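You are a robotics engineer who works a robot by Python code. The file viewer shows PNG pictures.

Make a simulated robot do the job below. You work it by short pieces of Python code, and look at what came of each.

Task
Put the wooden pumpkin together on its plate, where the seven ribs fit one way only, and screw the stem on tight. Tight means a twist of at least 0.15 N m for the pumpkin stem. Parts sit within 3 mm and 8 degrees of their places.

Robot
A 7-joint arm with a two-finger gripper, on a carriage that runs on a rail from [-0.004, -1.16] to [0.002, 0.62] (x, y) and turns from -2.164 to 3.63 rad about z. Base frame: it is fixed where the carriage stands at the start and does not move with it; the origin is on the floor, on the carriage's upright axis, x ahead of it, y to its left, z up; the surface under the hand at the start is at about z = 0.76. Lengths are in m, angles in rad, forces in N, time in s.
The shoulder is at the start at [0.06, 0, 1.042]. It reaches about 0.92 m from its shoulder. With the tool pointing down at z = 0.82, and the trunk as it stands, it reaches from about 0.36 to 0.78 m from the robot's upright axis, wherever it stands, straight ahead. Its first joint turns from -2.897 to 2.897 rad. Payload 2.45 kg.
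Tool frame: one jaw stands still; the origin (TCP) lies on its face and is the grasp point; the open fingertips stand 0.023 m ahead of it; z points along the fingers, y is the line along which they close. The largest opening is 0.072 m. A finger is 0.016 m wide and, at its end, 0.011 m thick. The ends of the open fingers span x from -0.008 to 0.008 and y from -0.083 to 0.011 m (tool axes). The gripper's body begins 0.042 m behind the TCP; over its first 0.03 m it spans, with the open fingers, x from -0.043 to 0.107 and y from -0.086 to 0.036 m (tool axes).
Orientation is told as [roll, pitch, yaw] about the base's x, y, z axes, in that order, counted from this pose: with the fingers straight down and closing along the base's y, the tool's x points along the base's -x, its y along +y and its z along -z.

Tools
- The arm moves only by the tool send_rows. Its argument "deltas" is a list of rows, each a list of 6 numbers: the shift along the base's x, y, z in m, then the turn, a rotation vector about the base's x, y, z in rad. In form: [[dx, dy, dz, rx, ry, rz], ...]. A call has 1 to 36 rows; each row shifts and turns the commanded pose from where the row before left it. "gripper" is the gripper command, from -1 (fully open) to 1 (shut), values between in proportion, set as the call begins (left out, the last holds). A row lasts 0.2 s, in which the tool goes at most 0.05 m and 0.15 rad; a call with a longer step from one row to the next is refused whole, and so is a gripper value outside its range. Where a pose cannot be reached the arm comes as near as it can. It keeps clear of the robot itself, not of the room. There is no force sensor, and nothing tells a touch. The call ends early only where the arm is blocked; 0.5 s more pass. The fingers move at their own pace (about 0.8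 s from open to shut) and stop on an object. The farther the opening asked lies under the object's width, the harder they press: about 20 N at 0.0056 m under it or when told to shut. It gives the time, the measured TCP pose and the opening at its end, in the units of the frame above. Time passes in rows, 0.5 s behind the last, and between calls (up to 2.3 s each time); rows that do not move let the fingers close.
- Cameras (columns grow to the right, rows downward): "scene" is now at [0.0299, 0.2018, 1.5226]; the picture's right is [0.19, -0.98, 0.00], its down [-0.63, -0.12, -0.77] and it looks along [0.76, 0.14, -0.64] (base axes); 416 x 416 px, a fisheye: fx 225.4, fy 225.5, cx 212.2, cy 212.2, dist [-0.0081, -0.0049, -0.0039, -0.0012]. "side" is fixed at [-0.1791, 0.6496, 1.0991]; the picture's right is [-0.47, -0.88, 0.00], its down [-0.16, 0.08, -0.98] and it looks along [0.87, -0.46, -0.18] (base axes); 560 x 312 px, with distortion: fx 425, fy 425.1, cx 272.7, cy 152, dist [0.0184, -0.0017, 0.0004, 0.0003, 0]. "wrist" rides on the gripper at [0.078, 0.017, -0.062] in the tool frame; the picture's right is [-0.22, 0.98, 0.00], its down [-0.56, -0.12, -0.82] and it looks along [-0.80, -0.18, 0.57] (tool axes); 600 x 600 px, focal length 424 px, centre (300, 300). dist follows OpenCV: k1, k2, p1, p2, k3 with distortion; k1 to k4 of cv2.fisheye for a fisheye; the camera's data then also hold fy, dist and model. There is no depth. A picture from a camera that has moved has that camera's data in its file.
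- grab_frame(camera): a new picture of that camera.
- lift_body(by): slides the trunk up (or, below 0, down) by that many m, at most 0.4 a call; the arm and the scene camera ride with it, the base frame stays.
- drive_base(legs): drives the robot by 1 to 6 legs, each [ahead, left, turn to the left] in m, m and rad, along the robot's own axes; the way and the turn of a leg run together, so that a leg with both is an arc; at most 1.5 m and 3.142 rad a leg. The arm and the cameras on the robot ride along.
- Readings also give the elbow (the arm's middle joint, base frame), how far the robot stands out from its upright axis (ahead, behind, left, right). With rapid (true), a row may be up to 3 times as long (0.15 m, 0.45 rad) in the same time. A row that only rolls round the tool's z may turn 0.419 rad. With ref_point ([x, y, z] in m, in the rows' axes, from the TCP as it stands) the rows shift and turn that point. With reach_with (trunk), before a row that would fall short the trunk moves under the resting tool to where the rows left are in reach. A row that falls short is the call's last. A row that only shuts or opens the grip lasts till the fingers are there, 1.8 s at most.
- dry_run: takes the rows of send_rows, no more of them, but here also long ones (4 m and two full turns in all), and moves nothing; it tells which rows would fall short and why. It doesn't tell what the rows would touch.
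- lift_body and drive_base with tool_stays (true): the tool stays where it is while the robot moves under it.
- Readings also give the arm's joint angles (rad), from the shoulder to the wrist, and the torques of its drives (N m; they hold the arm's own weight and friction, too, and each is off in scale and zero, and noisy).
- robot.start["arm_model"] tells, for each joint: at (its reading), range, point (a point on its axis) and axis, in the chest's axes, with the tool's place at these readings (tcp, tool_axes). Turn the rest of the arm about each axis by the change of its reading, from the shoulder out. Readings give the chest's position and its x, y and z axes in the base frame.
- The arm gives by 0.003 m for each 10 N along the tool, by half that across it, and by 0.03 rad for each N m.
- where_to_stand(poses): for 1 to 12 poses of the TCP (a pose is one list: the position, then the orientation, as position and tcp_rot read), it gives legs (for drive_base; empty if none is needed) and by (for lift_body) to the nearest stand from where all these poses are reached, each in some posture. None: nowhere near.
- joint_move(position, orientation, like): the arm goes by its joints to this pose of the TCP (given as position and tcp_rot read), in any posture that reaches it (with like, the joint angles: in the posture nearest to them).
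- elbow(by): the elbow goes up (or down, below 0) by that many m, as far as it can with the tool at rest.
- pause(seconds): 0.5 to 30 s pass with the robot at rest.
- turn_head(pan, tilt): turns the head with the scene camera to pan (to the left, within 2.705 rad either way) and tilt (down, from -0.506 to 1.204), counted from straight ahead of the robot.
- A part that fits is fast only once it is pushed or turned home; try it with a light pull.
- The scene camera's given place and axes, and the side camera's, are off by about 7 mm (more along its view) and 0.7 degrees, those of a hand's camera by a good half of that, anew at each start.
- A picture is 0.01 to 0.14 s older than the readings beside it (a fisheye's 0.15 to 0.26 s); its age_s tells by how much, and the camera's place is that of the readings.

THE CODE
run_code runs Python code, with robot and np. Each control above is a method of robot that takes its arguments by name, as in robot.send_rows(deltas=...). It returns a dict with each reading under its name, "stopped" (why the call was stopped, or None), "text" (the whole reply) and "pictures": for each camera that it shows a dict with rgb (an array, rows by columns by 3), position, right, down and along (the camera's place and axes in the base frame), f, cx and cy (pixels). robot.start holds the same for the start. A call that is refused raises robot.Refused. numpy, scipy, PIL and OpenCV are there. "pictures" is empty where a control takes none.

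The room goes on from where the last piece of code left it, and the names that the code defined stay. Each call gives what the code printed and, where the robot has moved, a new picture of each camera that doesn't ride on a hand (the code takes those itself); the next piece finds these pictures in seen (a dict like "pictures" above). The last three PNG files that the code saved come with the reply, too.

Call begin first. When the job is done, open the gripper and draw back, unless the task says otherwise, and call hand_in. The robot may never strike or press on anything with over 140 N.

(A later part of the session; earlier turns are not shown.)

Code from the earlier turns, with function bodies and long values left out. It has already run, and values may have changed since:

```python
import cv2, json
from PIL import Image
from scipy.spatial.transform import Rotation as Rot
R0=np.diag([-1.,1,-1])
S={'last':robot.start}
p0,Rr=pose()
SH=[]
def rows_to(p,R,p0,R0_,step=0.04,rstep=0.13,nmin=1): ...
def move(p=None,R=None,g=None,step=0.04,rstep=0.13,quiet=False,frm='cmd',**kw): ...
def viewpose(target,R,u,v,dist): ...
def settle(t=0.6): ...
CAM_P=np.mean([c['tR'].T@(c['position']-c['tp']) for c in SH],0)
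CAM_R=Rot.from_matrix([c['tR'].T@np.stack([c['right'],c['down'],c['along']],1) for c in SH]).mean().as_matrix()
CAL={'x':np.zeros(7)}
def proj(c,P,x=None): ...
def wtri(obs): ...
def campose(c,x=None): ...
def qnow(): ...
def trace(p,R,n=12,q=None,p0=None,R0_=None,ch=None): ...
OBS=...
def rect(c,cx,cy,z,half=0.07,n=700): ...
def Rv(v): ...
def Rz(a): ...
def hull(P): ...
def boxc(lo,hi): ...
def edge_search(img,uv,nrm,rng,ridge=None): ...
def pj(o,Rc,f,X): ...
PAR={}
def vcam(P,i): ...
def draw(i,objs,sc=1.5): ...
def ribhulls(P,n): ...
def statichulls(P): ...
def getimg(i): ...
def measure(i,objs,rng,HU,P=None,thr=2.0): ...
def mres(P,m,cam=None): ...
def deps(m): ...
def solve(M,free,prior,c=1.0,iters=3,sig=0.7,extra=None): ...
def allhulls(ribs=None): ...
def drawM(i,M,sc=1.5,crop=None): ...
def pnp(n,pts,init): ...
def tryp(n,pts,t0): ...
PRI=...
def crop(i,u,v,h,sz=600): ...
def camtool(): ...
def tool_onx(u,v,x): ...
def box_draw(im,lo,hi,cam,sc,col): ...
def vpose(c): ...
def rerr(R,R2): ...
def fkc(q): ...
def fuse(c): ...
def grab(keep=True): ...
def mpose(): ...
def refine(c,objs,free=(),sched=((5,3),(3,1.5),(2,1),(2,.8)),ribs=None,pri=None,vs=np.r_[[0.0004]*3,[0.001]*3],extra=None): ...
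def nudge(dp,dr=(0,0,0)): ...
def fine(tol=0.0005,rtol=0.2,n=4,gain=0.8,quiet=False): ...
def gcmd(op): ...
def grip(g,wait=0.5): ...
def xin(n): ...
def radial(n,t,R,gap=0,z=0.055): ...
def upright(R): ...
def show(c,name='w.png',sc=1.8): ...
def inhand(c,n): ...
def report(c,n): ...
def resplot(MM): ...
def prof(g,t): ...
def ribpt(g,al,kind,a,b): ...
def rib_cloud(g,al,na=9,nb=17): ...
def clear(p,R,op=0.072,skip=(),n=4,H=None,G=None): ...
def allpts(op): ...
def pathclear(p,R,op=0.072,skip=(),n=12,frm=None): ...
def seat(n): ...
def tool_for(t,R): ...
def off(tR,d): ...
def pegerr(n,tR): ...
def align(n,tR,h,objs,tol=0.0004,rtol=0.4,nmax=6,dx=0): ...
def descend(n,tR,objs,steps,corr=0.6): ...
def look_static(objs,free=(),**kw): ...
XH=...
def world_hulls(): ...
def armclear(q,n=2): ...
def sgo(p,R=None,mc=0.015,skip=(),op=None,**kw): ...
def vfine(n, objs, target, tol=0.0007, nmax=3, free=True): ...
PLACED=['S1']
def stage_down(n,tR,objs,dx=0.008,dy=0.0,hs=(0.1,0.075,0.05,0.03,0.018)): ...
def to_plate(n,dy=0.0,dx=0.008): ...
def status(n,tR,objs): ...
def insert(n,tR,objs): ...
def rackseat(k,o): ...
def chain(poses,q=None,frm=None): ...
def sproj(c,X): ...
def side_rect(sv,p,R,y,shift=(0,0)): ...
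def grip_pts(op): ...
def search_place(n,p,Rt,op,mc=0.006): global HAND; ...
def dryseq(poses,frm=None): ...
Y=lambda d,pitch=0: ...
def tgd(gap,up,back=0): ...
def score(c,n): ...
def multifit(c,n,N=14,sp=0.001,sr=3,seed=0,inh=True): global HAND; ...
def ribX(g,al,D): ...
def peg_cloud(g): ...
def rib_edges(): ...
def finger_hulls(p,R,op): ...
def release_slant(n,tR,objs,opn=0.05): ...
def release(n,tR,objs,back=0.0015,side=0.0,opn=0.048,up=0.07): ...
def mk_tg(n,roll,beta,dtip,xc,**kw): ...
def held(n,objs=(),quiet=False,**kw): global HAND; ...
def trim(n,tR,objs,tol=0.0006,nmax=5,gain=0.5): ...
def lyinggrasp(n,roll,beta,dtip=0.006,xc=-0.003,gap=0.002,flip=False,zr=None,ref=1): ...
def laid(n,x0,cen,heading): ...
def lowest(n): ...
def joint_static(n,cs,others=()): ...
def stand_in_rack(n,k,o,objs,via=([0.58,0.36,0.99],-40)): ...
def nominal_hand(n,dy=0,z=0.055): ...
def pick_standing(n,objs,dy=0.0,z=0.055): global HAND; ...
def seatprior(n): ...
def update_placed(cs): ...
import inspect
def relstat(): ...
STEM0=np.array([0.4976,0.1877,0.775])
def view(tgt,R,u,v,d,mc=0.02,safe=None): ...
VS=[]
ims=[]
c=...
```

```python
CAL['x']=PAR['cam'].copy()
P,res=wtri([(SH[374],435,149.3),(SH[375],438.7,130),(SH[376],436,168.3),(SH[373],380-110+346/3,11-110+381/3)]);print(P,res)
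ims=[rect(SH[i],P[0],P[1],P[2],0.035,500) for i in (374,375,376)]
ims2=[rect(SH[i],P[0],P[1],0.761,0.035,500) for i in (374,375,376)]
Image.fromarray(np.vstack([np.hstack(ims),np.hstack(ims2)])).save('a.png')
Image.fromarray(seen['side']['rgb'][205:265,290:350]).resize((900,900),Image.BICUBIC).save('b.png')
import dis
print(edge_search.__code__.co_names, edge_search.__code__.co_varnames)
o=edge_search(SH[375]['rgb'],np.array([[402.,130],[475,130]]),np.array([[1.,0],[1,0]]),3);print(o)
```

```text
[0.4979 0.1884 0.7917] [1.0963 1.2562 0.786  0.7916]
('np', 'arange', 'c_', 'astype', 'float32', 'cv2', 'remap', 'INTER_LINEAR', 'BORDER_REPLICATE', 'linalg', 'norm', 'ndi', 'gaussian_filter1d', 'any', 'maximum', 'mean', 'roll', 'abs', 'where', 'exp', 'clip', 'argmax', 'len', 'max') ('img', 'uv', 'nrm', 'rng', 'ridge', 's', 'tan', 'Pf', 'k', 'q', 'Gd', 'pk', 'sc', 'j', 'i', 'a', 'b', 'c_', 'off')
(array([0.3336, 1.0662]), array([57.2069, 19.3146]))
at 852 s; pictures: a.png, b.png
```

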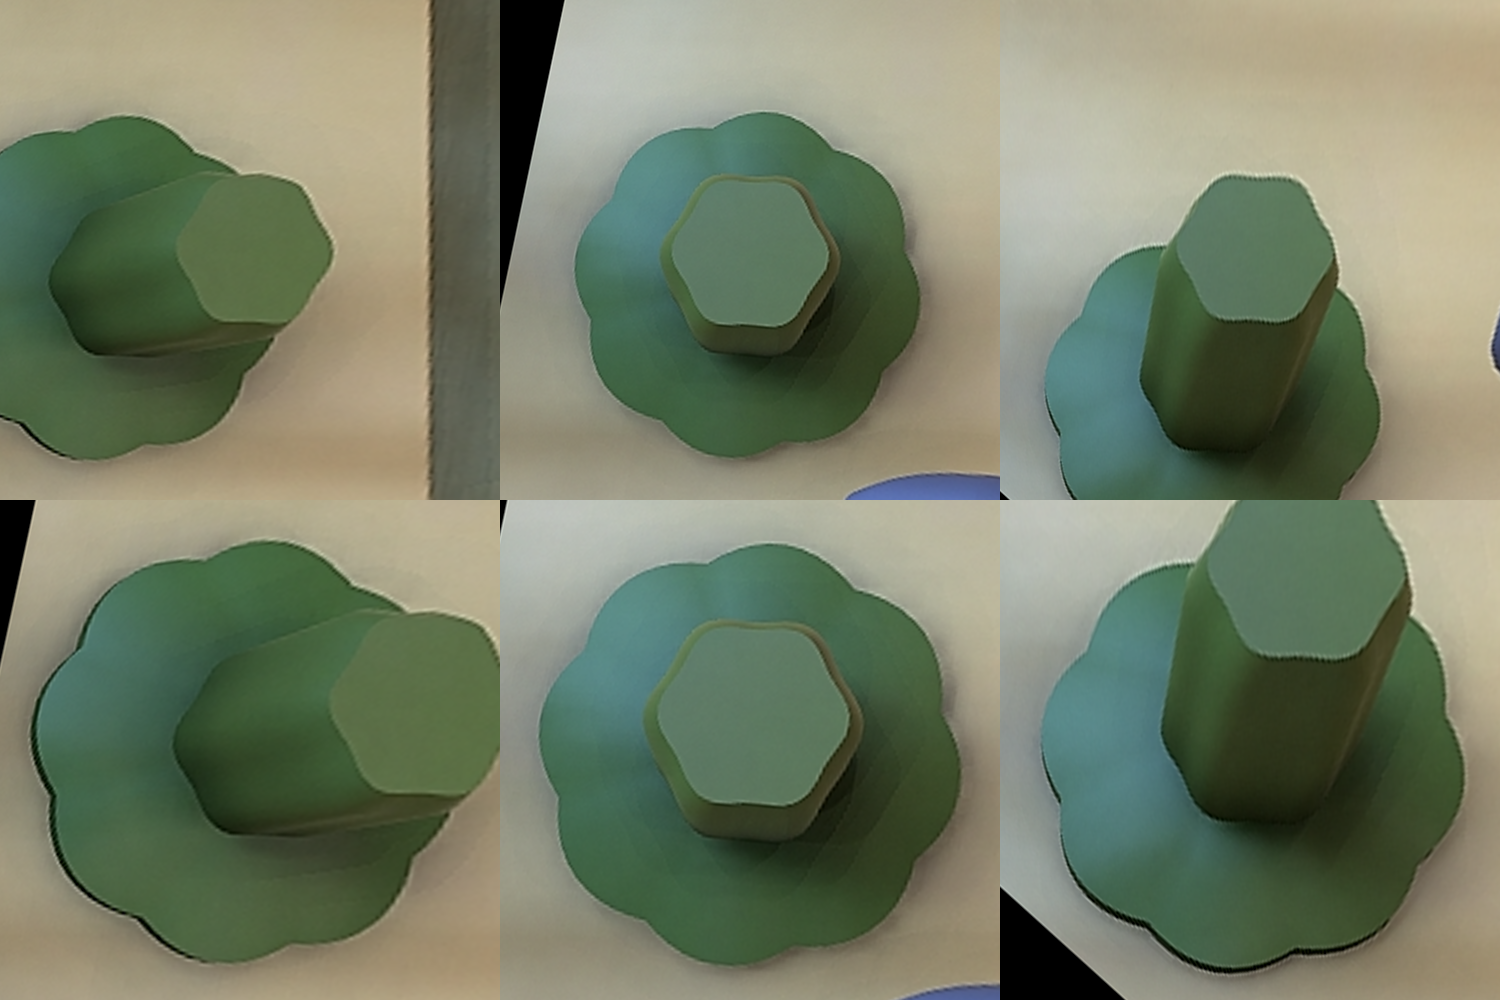

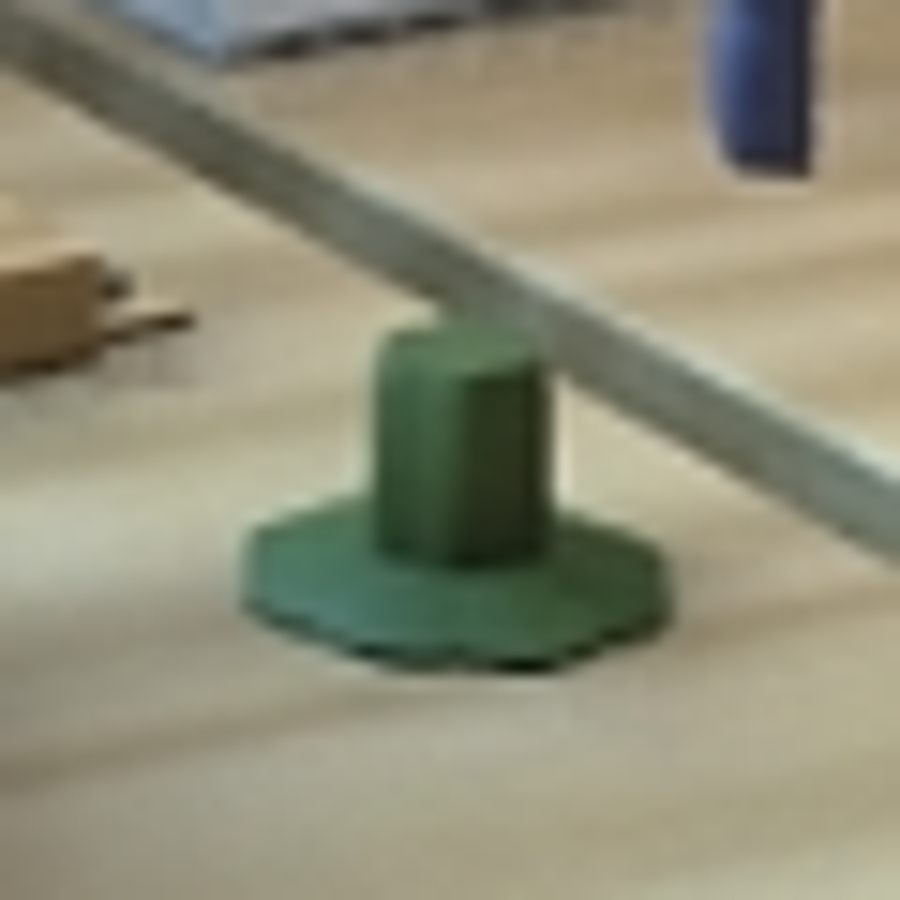

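```python
from scipy.optimize import least_squares
from scipy.spatial import ConvexHull
# shape: rt, at, ht, rb, ab, hb, Rd, ad, phid, hd
SS=np.array([0.0106,0.04,0.0327,0.0122,0.04,0.007,0.0296,0.0025,np.radians(5),0.0015])
def spts(kind,th,s):
    if kind=='top': r=s[0]*(1+s[1]*np.cos(6*th));z=s[2]
    elif kind=='base': r=s[3]*(1+s[4]*np.cos(6*th));z=s[5]
    elif kind=='sh': r=s[3]*(1+s[4]*np.cos(6*th));z=s[2]-0.004
    else: r=s[6]-s[7]*(1-np.abs(np.cos(4*(th-s[8]))));z=s[9] if kind=='dtop' else 0.
    return np.c_[r*np.cos(th),r*np.sin(th),np.full(len(th),z)]
def cpj(cam,X):
    o,Rc,f=cam;q=(np.atleast_2d(X)-o)@Rc;return 300+f*q[:,:2]/q[:,2:]
def inpoly(P,uv,m=0):
    E=ConvexHull(P).equations;return (uv@E[:,:2].T+E[:,2]).max(1)<m
def green(img,uv):
    x=np.clip(uv[:,0].astype(int),0,599);y=np.clip(uv[:,1].astype(int),0,599);c=img[y,x].astype(float)
    return (c[:,1]>c[:,0]*1.04+1)&(c[:,1]>c[:,2]*0.9)
def smeasure(c,cam,t,R,s,rng,occ=None,kinds=('top','base','dtop','dbot')):
    M=[];o=cam[0];W=lambda X:X@R.T+t
    th0=np.linspace(0,2*np.pi,48,endpoint=False)
    knob=cpj(cam,W(np.vstack([spts(k,th0,s) for k in('top','sh','base')])))
    for kind in kinds:
        th=np.linspace(0,2*np.pi,96 if kind[0]=='d' else 54,endpoint=False)+0.01
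        X=W(spts(kind,th,s));uv=cpj(cam,X);uv2=cpj(cam,W(spts(kind,th+1e-3,s)));tg=uv2-uv;tg/=np.linalg.norm(tg,axis=1)[:,None];n=np.c_[tg[:,1],-tg[:,0]]
        T=W(spts(kind,th+1e-3,s))-X;N3=np.cross(T,R[:,2]);N3/=np.linalg.norm(N3,axis=1)[:,None]
        cen=cpj(cam,W(np.array([[0,0,spts(kind,th[:1],s)[0,2]]])));n*=np.sign(((uv-cen)*n).sum(1).mean())
        V=o-X;V/=np.linalg.norm(V,axis=1)[:,None];fc=(V*N3).sum(1)
        ok=(uv>6).all(1)&(uv<594).all(1)
        if kind=='base': ok&=fc>0.2
        if kind[0]=='d':
            ok&=~inpoly(knob,uv,3)&(np.abs(np.cos(4*(th-s[8])))>0.2)
            ok&=(fc>0.02) if kind=='dbot' else (fc<=0.02)&((V@R[:,2])>0.45)
        if occ is not None:
            for P in occ: ok&=~inpoly(P,uv,3)
        if not ok.any(): continue
        th,uv,n=th[ok],uv[ok],n[ok];of,sc=edge_search(c['rgb'],uv,n,rng)
        D=uv+n*of[:,None];g=np.isfinite(of)&(sc>3)&green(c['rgb'],D-n*(5 if kind=='dbot' else 2.5))
        if kind=='base': g=np.isfinite(of)&(sc>3)&green(c['rgb'],D+n*3)
        if g.any(): M.append(dict(k=kind,th=th[g],D=D[g],n=n[g]))
    return M
def sres(M,cam,t,R,s): return np.concatenate([((cpj(cam,spts(m['k'],m['th'],s)@R.T+t)-m['D'])*m['n']).sum(1)*(0.5 if m['k']=='base' else 1) for m in M]) if M else np.zeros(0)
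def sdraw(c,cam,t,R,s,M,box=None,sc=3):
    im=cv2.resize(c['rgb'],None,fx=sc,fy=sc,interpolation=cv2.INTER_CUBIC)
    for m in M:
        for a,b in zip(cpj(cam,spts(m['k'],m['th'],s)@R.T+t),m['D']):
            e=np.linalg.norm(a-b);cv2.circle(im,tuple(np.round(a*sc-.5).astype(int).tolist()),2,(255,255,0) if e<1.2 else (255,0,255),-1)
    if box: u,v,h=[int(x*sc) for x in box];im=np.array(Image.fromarray(im).crop((u-h,v-h,u+h,v+h)))
    return im
ids=[372,373,374,375,376]
x=np.r_[0.4979,0.1884,0.759,np.radians(90),SS,np.zeros(3*len(ids))]
def un(x): return x[:3],Rz(x[3]),x[4:14]
def camk(x,k): o,Rc,f=vcam(PAR,ids[k]);return o+x[14+3*k:17+3*k],Rc,f
print(Rz(np.pi/2))
for rng in (6,4,3,2,2):
    MM=[smeasure(SH[i],camk(x,k),*un(x),rng) for k,i in enumerate(ids)]
    f=lambda x:np.concatenate([sres(MM[k],camk(x,k),*un(x))/0.5 for k in range(len(ids))]+[x[14:]/0.0004*3,[(x[2]-0.759)/0.0003]])
    x=least_squares(f,x,loss='soft_l1',x_scale=np.r_[[1e-3]*3,.02,1e-3,.02,1e-3,1e-3,.02,1e-3,1e-3,1e-3,.02,1e-3,[1e-3]*15]).x
    print(rng,np.round(x[:14],4),np.round(x[14:]*1000,1),np.std(f(x)))
ims=[]
for k in (1,2,3,4):
    u,v=cpj(camk(x,k),x[:3]+[0,0,0.015])[0];ims.append(sdraw(SH[ids[k]],camk(x,k),*un(x),MM[k],(u,v,110)))
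Image.fromarray(np.vstack([np.hstack(ims[:2]),np.hstack(ims[2:])])).save('a.png')
```

```text
[[ 0. -1.  0.]
 [ 1.  0.  0.]
 [ 0.  0.  1.]]
6 [ 0.4976  0.1881  0.7592  1.5584  0.0105  0.0469  0.0331  0.0128  0.0452  0.0062  0.0286 -0.0018  0.2389  0.0007] [ 0.   0.7 -0.   0.  -0.   0.  -0.2 -0.1  0.   0.2 -0.4  0.1 -0.   0.1 -0.1] 2.008010316788411
4 [ 0.4976  0.188   0.759   1.5262  0.0105  0.0485  0.0332  0.0127  0.0471  0.0059  0.0284 -0.0027  0.2557  0.0009] [-0.   0.7 -0.1 -0.  -0.   0.  -0.1 -0.1 -0.   0.2 -0.3  0.4  0.   0.2 -0.1] 1.130845504996192
3 [ 0.4976  0.188   0.7584  1.5282  0.0105  0.049   0.0338  0.0128  0.0478  0.0066  0.0283 -0.0028  0.2552  0.0016] [-0.1  0.7 -0.  -0.  -0.   0.  -0.2 -0.1  0.   0.2 -0.3  0.3  0.1  0.2 -0.2] 1.0380127342319343
2 [ 0.4976  0.188   0.7583  1.5288  0.0105  0.049   0.0339  0.0128  0.0478  0.0067  0.0283 -0.0028  0.257   0.0017] [-0.1  0.7 -0.  -0.  -0.   0.  -0.2 -0.1  0.   0.2 -0.3  0.3  0.1  0.2 -0.2] 0.9929874262278161
2 [ 0.4976  0.188   0.7584  1.5287  0.0105  0.049   0.0339  0.0127  0.048   0.0066  0.0283 -0.0025  0.2632  0.0016] [-0.1  0.7 -0.  -0.  -0.   0.  -0.2 -0.1  0.   0.2 -0.3  0.3  0.1  0.2 -0.2] 1.0796289508336603
at 852 s; pictures: a.png
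```

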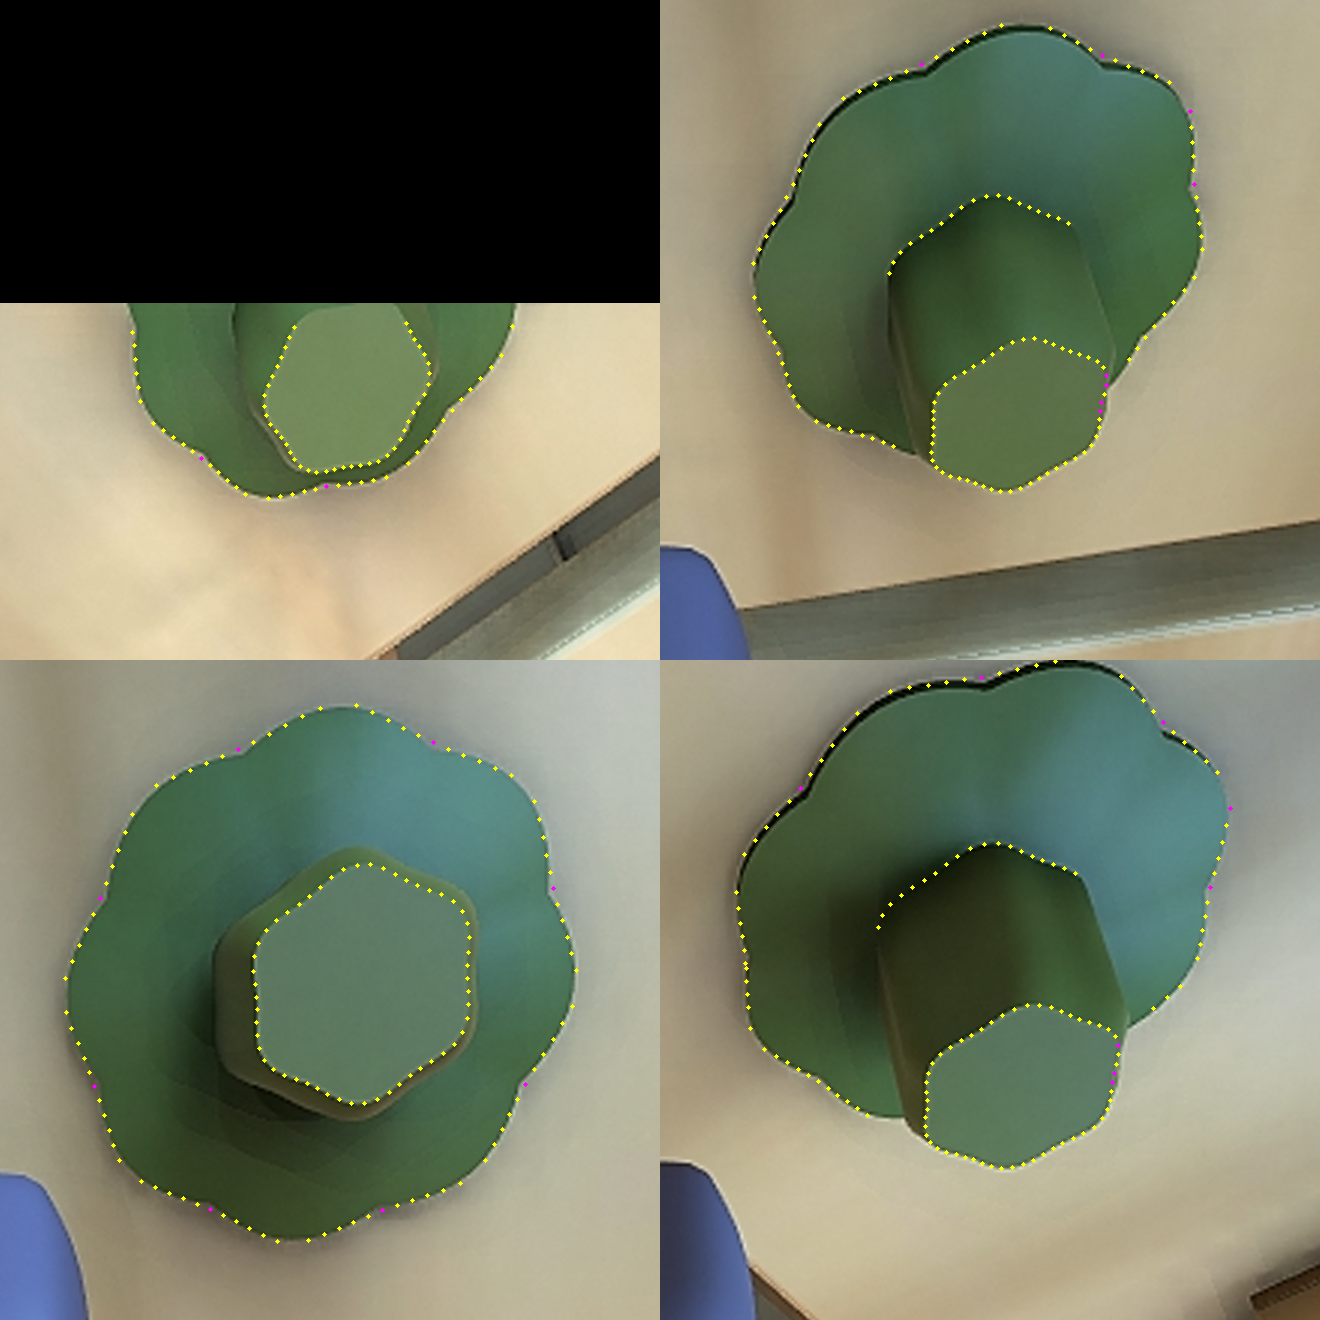

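```python
x[10]=0.0302;x[11]=0.0027;x[12]=0.2632-np.pi/8
for rng in (3,3,2,2):
    MM=[smeasure(SH[i],camk(x,k),*un(x),rng) for k,i in enumerate(ids)]
    f=lambda x:np.concatenate([sres(MM[k],camk(x,k),*un(x))/0.5 for k in range(len(ids))]+[x[14:]/0.0004*3,[(x[2]-0.759)/0.0003]])
    x=least_squares(f,x,loss='soft_l1',x_scale=np.r_[[1e-3]*3,.02,1e-3,.02,1e-3,1e-3,.02,1e-3,1e-3,1e-3,.02,1e-3,[1e-3]*15]).x
    print(rng,np.round(x[:14],4),np.round(x[14:]*1000,1),np.std(f(x)))
SS=x[4:14].copy();ST=[x[:3].copy(),Rz(x[3])]
ims=[]
for k in (1,2,3,4):
    u,v=cpj(camk(x,k),x[:3]+[0,0,0.015])[0];ims.append(sdraw(SH[ids[k]],camk(x,k),*un(x),MM[k],(u,v,110)))
Image.fromarray(np.vstack([np.hstack(ims[:2]),np.hstack(ims[2:])])).save('a.png')
print(robot.start['arm_model'])
```

```text
3 [ 0.4976  0.188   0.7583  1.528   0.0105  0.0491  0.034   0.0128  0.0478  0.0067  0.03    0.0024 -0.1296  0.0018] [-0.1  0.7 -0.  -0.  -0.   0.  -0.2 -0.1  0.   0.2 -0.3  0.3  0.1  0.2 -0.2] 0.6347426287300008
3 [ 0.4976  0.188   0.7583  1.528   0.0105  0.0491  0.034   0.0128  0.0479  0.0067  0.03    0.0024 -0.1299  0.0018] [-0.1  0.7 -0.  -0.  -0.   0.  -0.2 -0.1  0.   0.2 -0.3  0.3  0.1  0.2 -0.2] 0.6332148871974864
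2 [ 0.4976  0.188   0.7583  1.5287  0.0105  0.049   0.034   0.0127  0.048   0.0067  0.03    0.0024 -0.1306  0.0018] [-0.1  0.7 -0.  -0.  -0.   0.  -0.2 -0.1  0.   0.2 -0.3  0.3  0.1  0.2 -0.2] 0.5873718485483723
2 [ 0.4976  0.188   0.7583  1.5288  0.0105  0.049   0.034   0.0127  0.048   0.0067  0.03    0.0024 -0.1306  0.0018] [-0.1  0.7 -0.  -0.  -0.   0.  -0.2 -0.1  0.   0.2 -0.3  0.3  0.1  0.2 -0.2] 0.5883578550607437
{'at': [-0.5222, 0.24853, 0.16424, 1.83644, -0.39148, 1.24721, 0.35867], 'range': [[-2.86234, 2.86234], [-1.46608, 2.05949], [-2.56563, 2.56563], [0.03491, 2.56563], [-2.86234, 2.86234], [-2.86234, 2.86234], [-3.00197, 3.00197]], 'point': [[0.06, 0.0, -0.1684], [0.06, 0.0, 0.0], [0.086, 0.015, 0.118], [0.1751, 0.0735, 0.3841], [0.2595, 0.1428, 0.3668], [0.406, 0.2673, 0.2591], [0.406, 0.2673, 0.1891]], 'axis': [[0.0, 0.0, -1.0], [-0.4989, 0.8667, 0.0], [0.2131, 0.1227, 0.9693], [-0.6295, 0.776, 0.0402], [0.665, 0.5648, -0.4886], [-0.304, 0.8108, -0.5002], [0.0, 0.0, -1.0]], 'slides': [False, False, False, False, False, False, False], 'tcp': [0.406, 0.2673, 0.0775], 'tool_axes': [[-1.0, 0.0001, 0.0], [0.0001, 1.0, 0.0], [0.0, 0.0, -1.0]]}
at 852 s; pictures: a.png
```

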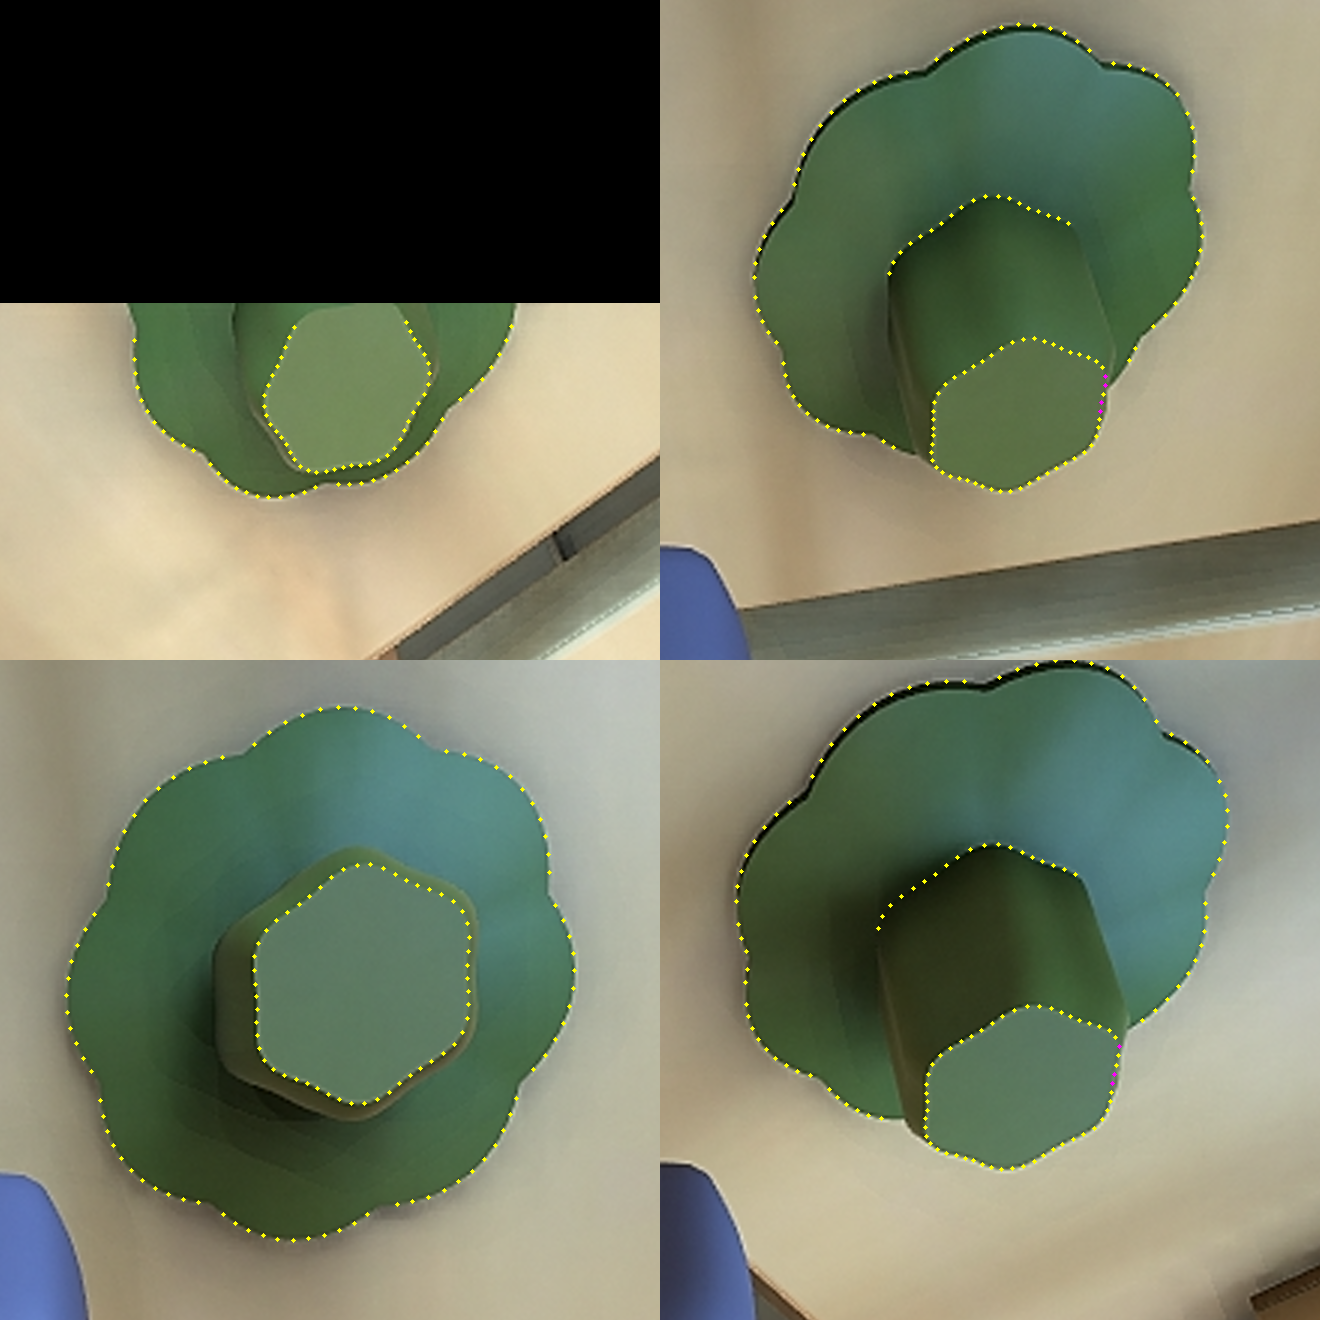

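```python
def focc(c,cam,p,R):
    op=c['op']
    A=boxc([-.008,0.0,-.045],[.008,.0145,.0235])@R.T+p;B=boxc([-.008,-op-.0155,-.045],[.008,-op,.0235])@R.T+p
    return [cpj(cam,A),cpj(cam,B)],[A,B]
def sfit(c,t0,R0,sp=0.003,sr=(0.01,0.01,0.1),sz=None,rngs=(8,5,3,2),kinds=('top','base','dtop','dbot')):
    cam=vcam(PAR,c['id']);p,R=vpose(c);occ,_=focc(c,cam,p,R)
    # only hide what lies behind a finger
    y=np.zeros(6);g=lambda y:(t0+y[:3],Rv(y[3:])@R0);sg=np.r_[sp,sp,sz or sp,sr]
    for rng in rngs:
        M=smeasure(c,cam,*g(y),SS,rng,occ,kinds)
        y=least_squares(lambda y:np.r_[sres(M,cam,*g(y),SS)/0.5,y/sg*2],y,loss='soft_l1',x_scale=[1e-3]*3+[.02]*3).x
    r=sres(M,cam,*g(y),SS);c['SM']=M;c['ST']=g(y);c['sfit']=(len(r),round(float(np.mean(np.abs(r)<0.8)),2) if len(r) else 0)
    return g(y)
def sshow(c,name='w.png'):
    Image.fromarray(sdraw(c,vcam(PAR,c['id']),*c['ST'],SS,c['SM'],sc=2)).save(name)
def yawof(R): return np.degrees(np.arctan2(R[1,0],R[0,0]))
def tyaw(R): return np.degrees(np.arctan2(-R[0,1],R[1,1]))
AF=0.0121;HG=0.0335
def sgrasp(t,yaw,gap,up=0): R=Y(yaw);return t+R[:,1]*(AF+gap)+[0,0,HG+up],R
yw=yawof(ST[1])-120;print(yw)
sgo(*sgrasp(ST[0],yw,0.006,0.04),mc=0.008,g=gcmd(0.04),step=0.02)
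c=grab();ST=list(sfit(c,*ST,sz=0.0005));print(ST[0],yawof(ST[1]),c['sfit'])
fine(tol=0.001,rtol=0.5,n=2)
sgo(*sgrasp(ST[0],yw,0.006),mc=0.003,skip=('stem',),step=0.008)
c=grab();ST=list(sfit(c,*ST,sz=0.0005));print(ST[0],yawof(ST[1]),c['sfit']);p,R=vpose(c);print(R.T@(ST[0]-p));sshow(c)
```

```text
-32.40781961885176
at [0.5075 0.2046 0.8297] err [ 0.2  1.3 -2.1] [0.09 0.2  0.21] clear (0.0158, 'fix', 'stem') q [ 0.1   0.78 -0.09  2.03  0.1   0.4   0.12]
[0.4973 0.1881 0.7583] 87.5249453153105 (138, 0.99)
fine 1 err mm [0.02 0.77 0.33] [-0.2  -0.19  0.27]
at [0.5059 0.2028 0.7936] err [-1.1 -0.6  1.8] [-0.2  -0.25  0.28] clear (0.0098, 'fix', 'table') q [ 0.12  0.86 -0.07  2.03  0.13  0.3   0.13]
[0.498  0.1881 0.7587] 87.53094166258781 (120, 0.99)
[-0.001  -0.0166  0.0349]
at 857 s; pictures: scene, side, w.png
```

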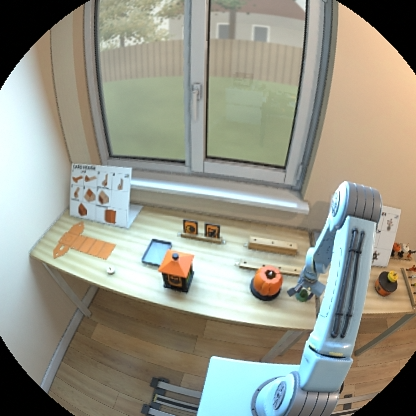

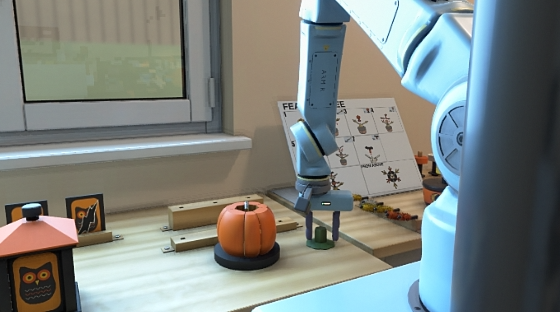

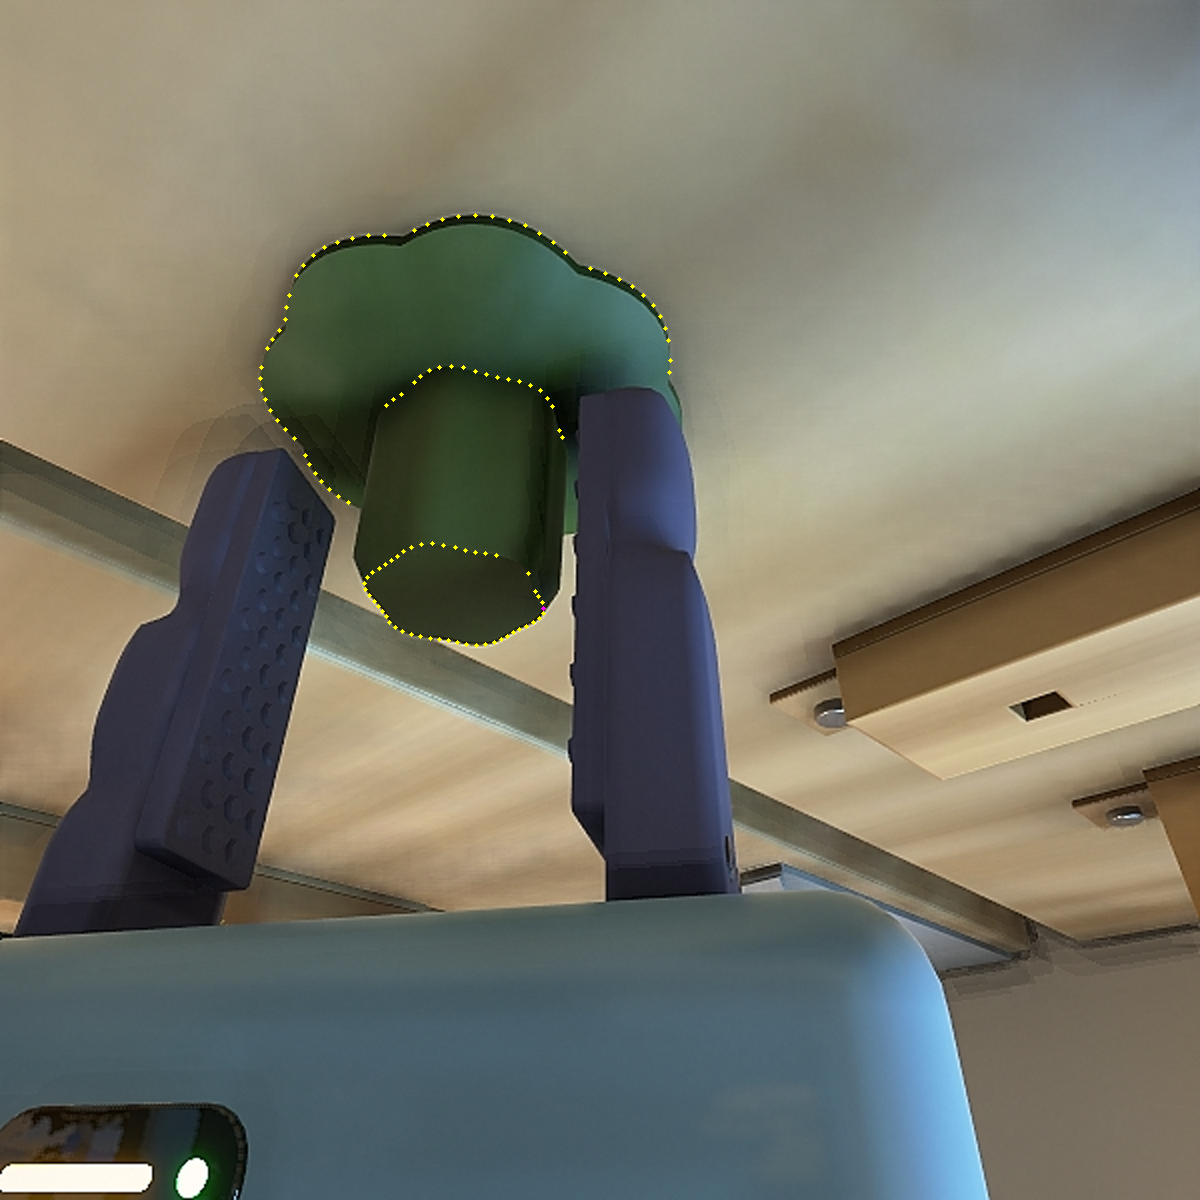

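```python
for k in range(4):
    c=grab();ST=list(sfit(c,*ST,sz=0.0005));p,R=vpose(c);pt,Rt=sgrasp(ST[0],yawof(ST[1])-120,0.0005);e=pt-p;er=Rot.from_matrix(Rt@R.T).as_rotvec()
    print(np.round(R.T@(ST[0]-p)*1000,2),np.round(np.degrees(er),2),c['sfit'])
    if np.abs(e).max()<0.0006 or k==3: break
    nudge(0.75*e,0.75*er)
grip(gcmd(0.03),0.5);grip(1);S['cmd']=mpose()
move(S['cmd'][0]+[0,0,0.02],step=0.004,quiet=True);settle()
c=grab();p,R=vpose(c);t,Rs=sfit(c,ST[0]+[0,0,0.02],ST[1],sr=(0.03,0.03,0.05));SHAND=(R.T@(t-p),R.T@Rs);print(np.round(SHAND[0]*1000,2),SHAND[1],c['sfit']);sshow(c)
```

```text
[ -0.99 -16.64  34.91] [ 0.2   0.25 -0.34] (120, 0.99)
[  0.37 -13.92  33.89] [ 0.22  0.19 -0.3 ] (112, 0.99)
[ -0.52 -13.5   33.8 ] [-0.27  0.12  0.05] (112, 1.0)
[ -0.46 -13.62  32.97] [-0.22 -0.4   0.06] (113, 0.99)
opening 0.0294
opening 0.0255
[ -0.34 -12.84  32.76] [[ 0.5007  0.8656  0.0015]
 [ 0.8656 -0.5007  0.0007]
 [ 0.0014  0.0009 -1.    ]] (93, 0.99)
at 864 s; pictures: scene, side, w.png
```

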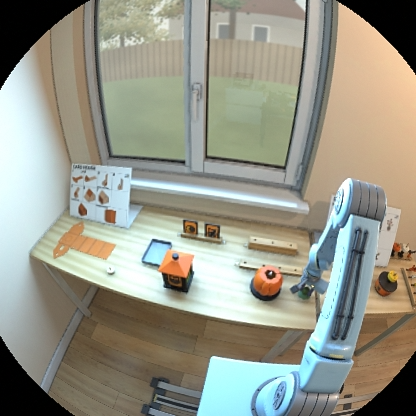

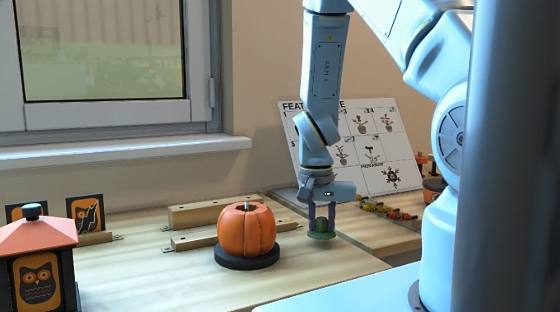

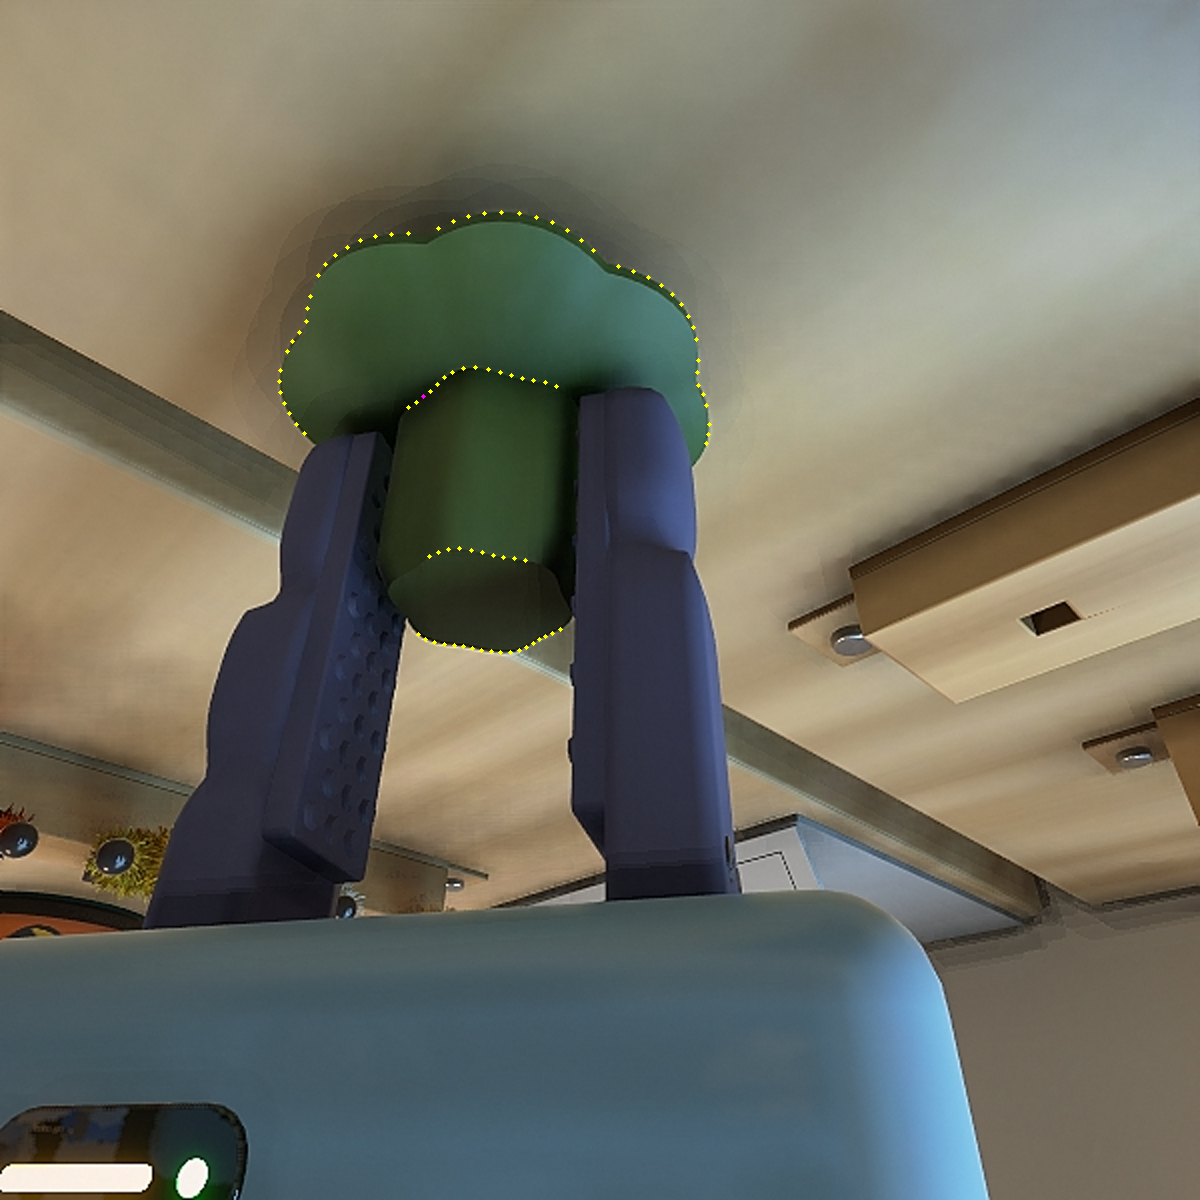

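```python
del OBS['stem']
p=S['cmd'][0].copy();p[2]=0.95;sgo(p,mc=0.01,step=0.025)
print(PAR['plate'],PAR['pg'])
PC=PAR['plate'][:2]
cs=[SH[i] for i in range(335,372) if 'M' in SH[i]]
for c in cs: print(c['id'],np.round(vpose(c)[0],3),end='; ')
refine(SH[371],PLACED+['plate'])
sel=[371,370,366,352,347,340]
ims=[]
for i in sel:
    cam=vcam(PAR,i);uv=cpj(cam,[[PC[0],PC[1],0.866]])[0];im=crop(i,int(uv[0]),int(uv[1]),40,560)
    th=np.linspace(0,2*np.pi,20)
    for z,r,col in [(0.866,0.003,(255,0,0)),(0.854,0.004,(0,255,0))]:
        for q in cpj(cam,np.c_[PC[0]+r*np.cos(th),PC[1]+r*np.sin(th),th*0+z]): cv2.circle(im,(int((q[0]-int(uv[0])+40)*7),int((q[1]-int(uv[1])+40)*7)),2,col,-1)
    ims.append(im)
Image.fromarray(np.vstack([np.hstack(ims[:3]),np.hstack(ims[3:])])).save('a.png')
```

```text
at [0.5041 0.1971 0.9492] err [ 0.2 -0.9 -0.8] [ 0.03 -0.11 -0.05] clear (0.0301, 'cam', 'S1') q [ 0.06  0.53 -0.17  2.01 -0.04  0.72  0.07]
[0.5131 0.3435 0.776  0.    ] [-0.4909  0.5202  1.3546  2.6153  3.2097  4.3236  5.0211  0.033   0.0084  0.062 ]
335 [0.611 0.423 0.832]; 336 [0.612 0.424 0.832]; 337 [0.611 0.424 0.852]; 338 [0.503 0.368 0.962]; 339 [0.505 0.37  0.931]; 340 [0.505 0.37  0.931]; 341 [0.502 0.367 0.931]; 342 [0.502 0.368 0.906]; 343 [0.504 0.369 0.88 ]; 344 [0.504 0.369 0.88 ]; 345 [0.502 0.367 0.881]; 346 [0.503 0.368 0.86 ]; 347 [0.504 0.368 0.85 ]; 348 [0.504 0.368 0.85 ]; 349 [0.504 0.365 0.848]; 350 [0.505 0.364 0.846]; 351 [0.505 0.364 0.846]; 352 [0.505 0.361 0.845]; 353 [0.506 0.361 0.845]; 354 [0.506 0.361 0.845]; 355 [0.505 0.361 0.843]; 356 [0.505 0.362 0.84 ]; 357 [0.506 0.361 0.838]; 358 [0.506 0.361 0.836]; 359 [0.506 0.361 0.832]; 360 [0.506 0.361 0.831]; 361 [0.506 0.361 0.831]; 362 [0.506 0.361 0.83 ]; 363 [0.507 0.361 0.834]; 364 [0.506 0.36  0.838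]; 365 [0.507 0.361 0.842]; 366 [0.507 0.362 0.85 ]; 367 [0.507 0.361 0.858]; 368 [0.507 0.361 0.865]; 369 [0.507 0.36  0.874]; 370 [0.507 0.36  0.882];
at 866 s; pictures: scene, side, a.png
```

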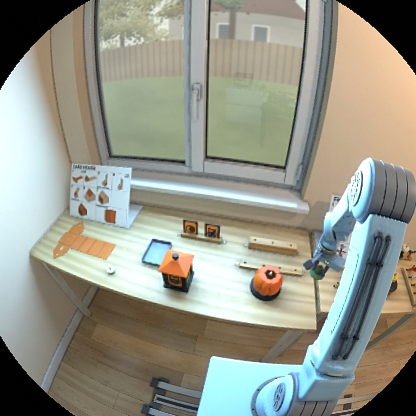

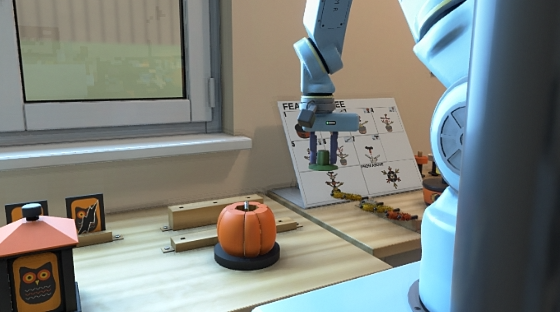

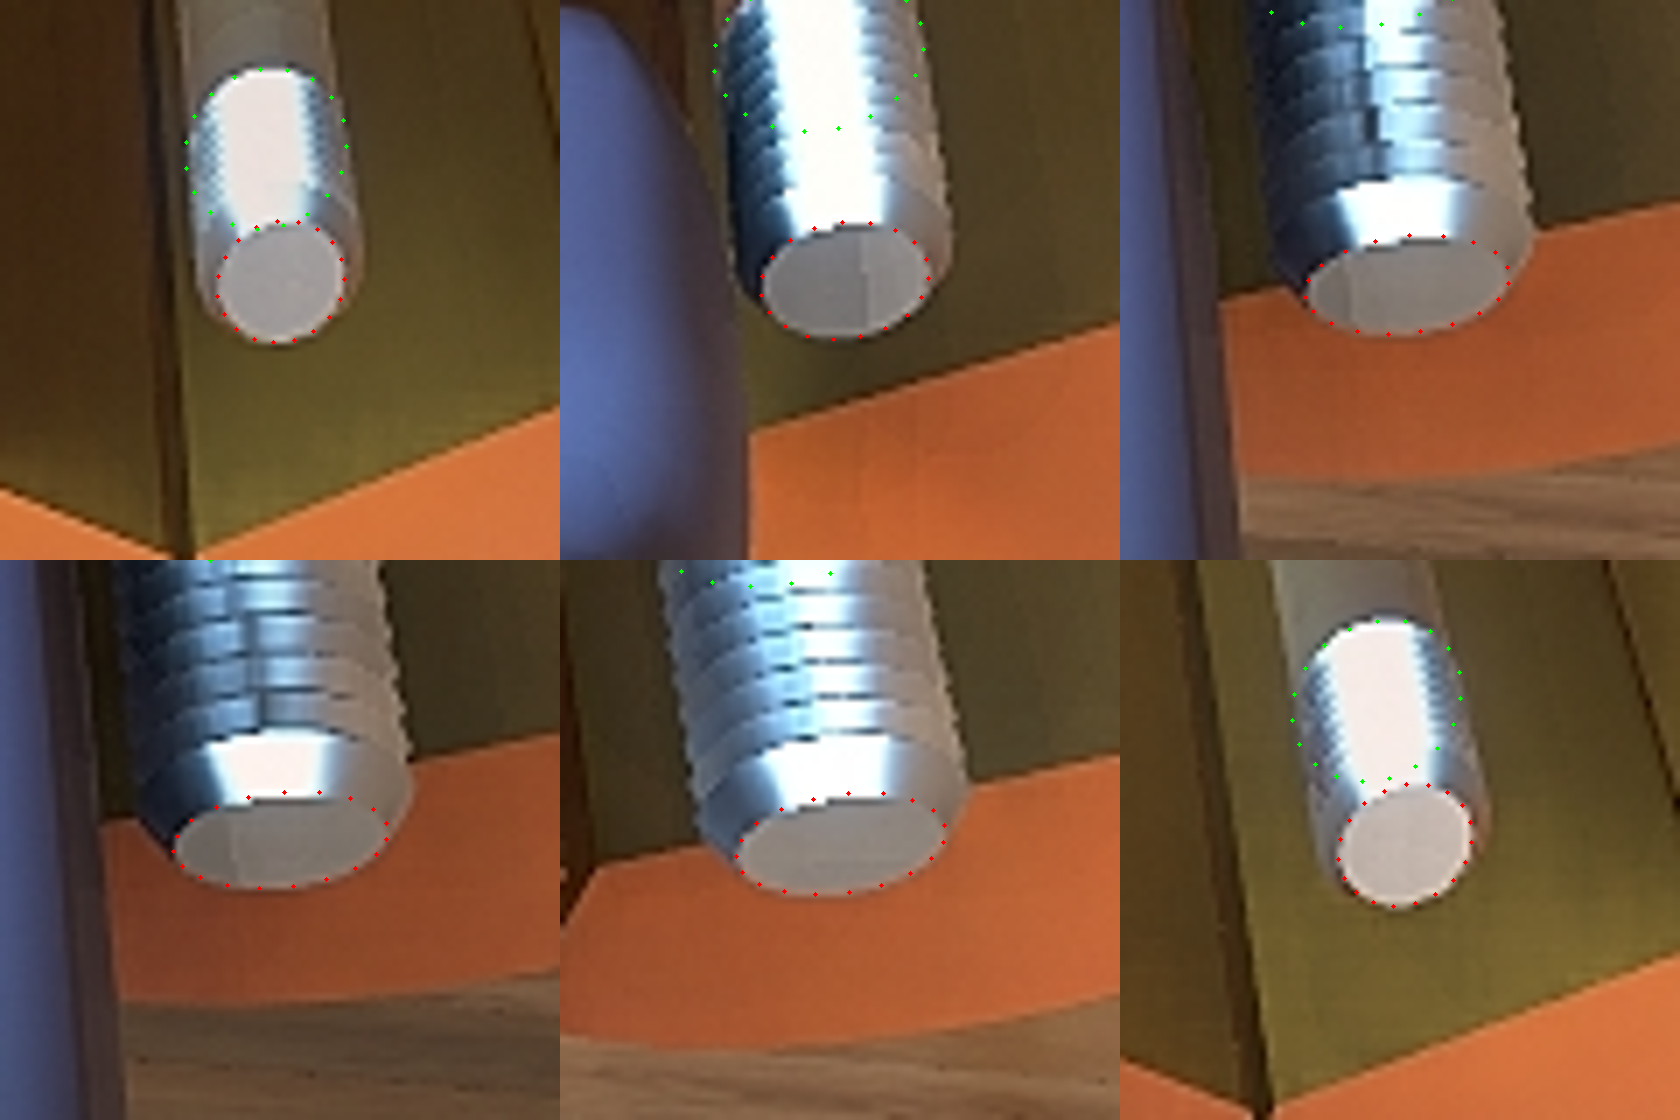

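```python
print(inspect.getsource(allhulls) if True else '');print(XH.keys())
PC3=np.array([PC[0],PC[1],0.])
PM=np.zeros(3) # plate motion: sx, sy, alpha
def stem_hulls(t,R):
    th=np.linspace(0,2*np.pi,24,endpoint=False);cs_=np.c_[np.cos(th),np.sin(th)]
    ring=lambda r,z:np.c_[r*cs_,np.full(24,z)]
    return [hull(np.vstack([ring(.0312,-0.0003),ring(.0312,.002),ring(.014,.0075)])@R.T+t),hull(np.vstack([ring(.0142,.006),ring(.0142,.031),ring(.012,.0345)])@R.T+t)]
def ptrack(stem=None,wide=0.003,wr=0.03,sched=((7,3),(4,2),(3,1.5),(2,1),(2,.8)),keep=True):
    """tool pose in the plate's model frame; stem: (t,R) in the model frame or None when held"""
    global PM
    c=grab();i=c['id'];p,R=c['fp'],c['fR'];k='v%d'%i
    d0=np.r_[PC3+Rz(-PM[2])@(p-PC3-[PM[0],PM[1],0])-p,0,0,-PM[2]];PAR[k]=d0.copy()
    pr=dict(PRI);pr[k]=(d0,np.r_[wide,wide,0.0006,0.0015,0.0015,wr])
    for rng,c_ in sched:
        pv,Rv_=vpose(c);st_=stem or (pv+Rv_@SHAND[0],Rv_@SHAND[1])
        HU=allhulls();HU['fing']=finger_hulls(pv,Rv_,c['op']);HU['stem']=stem_hulls(*st_)
        M=measure(i,PLACED+['plate'],rng,HU);solve(M,[k],pr,c=c_,iters=2)
    c['M']=M;r=np.concatenate([mres(PAR,m) for m in M]);c['pfit']=(len(r),round(float(np.mean(np.abs(r)<1)),2))
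    pv,Rv_=vpose(c);al=-PAR[k][5];s=p-PC3-Rz(al)@(pv-PC3);c['PM']=np.r_[s[:2],al]
    if keep and c['pfit'][1]>0.8: PM=c['PM'].copy()
    st_=stem or (pv+Rv_@SHAND[0],Rv_@SHAND[1])
    t,Rs=sfit(c,*st_,sp=0.002,sr=(0.03,0.03,0.1),rngs=(6,4,2,2))
    c['hand']=(Rv_.T@(t-pv),Rv_.T@Rs)
    return c
def rep(c):
    t,Rs=c['ST'];pv,Rv_=vpose(c)
    print('yaw %.1f stem xy %s h %.2f tilt %s syaw %.1f | hand %s %.1f | plate %s %.2f | op %.4f tq %s'%(tyaw(c['fR']),np.round((t[:2]-PC)*1000,2),(t[2]-0.854)*1000,np.round(np.degrees(Rs[:2,2]),1),yawof(Rs),np.round(c['hand'][0]*1000,1),yawof(c['hand'][1]),np.round(c['PM'][:2]*1000,1),np.degrees(c['PM'][2]),c['op'],np.round(c['tq'][[1,3,5,6]],3)),c['pfit'],c['sfit'])
def both(c,name='w.png',sc=1.8):
    im=drawM(c['id'],c['M'],sc);cam=vcam(PAR,c['id']);t,R=c['ST'];im=np.ascontiguousarray(im)
    for m in c['SM']:
        for a,b in zip(cpj(cam,spts(m['k'],m['th'],SS)@R.T+t),m['D']):
            cv2.circle(im,tuple(np.round(a*sc-.5).astype(int).tolist()),1,(255,255,0) if np.linalg.norm(a-b)<1.2 else (255,0,255),-1)
    Image.fromarray(im).save(name)
def over(yaw,z): R=Y(yaw);return PC3+[0,0,z]-R@SHAND[0],R
sgo(*over(0,0.915),step=0.025);c=ptrack();rep(c);both(c)
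q=qnow();p0,R0=S['cmd']
for yw_ in (60,120,170): q,e=trace(*over(yw_,0.915),q=q,p0=p0,R0_=R0);p0,R0=over(yw_,0.915);print(yw_,np.round(q,2),e,clear(*over(yw_,0.86),0.04,n=2))
```

```text
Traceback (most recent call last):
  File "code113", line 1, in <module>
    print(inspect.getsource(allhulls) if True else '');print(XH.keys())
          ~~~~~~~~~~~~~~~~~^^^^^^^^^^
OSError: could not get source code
at 866 s; pictures: none, as the robot has not moved
```

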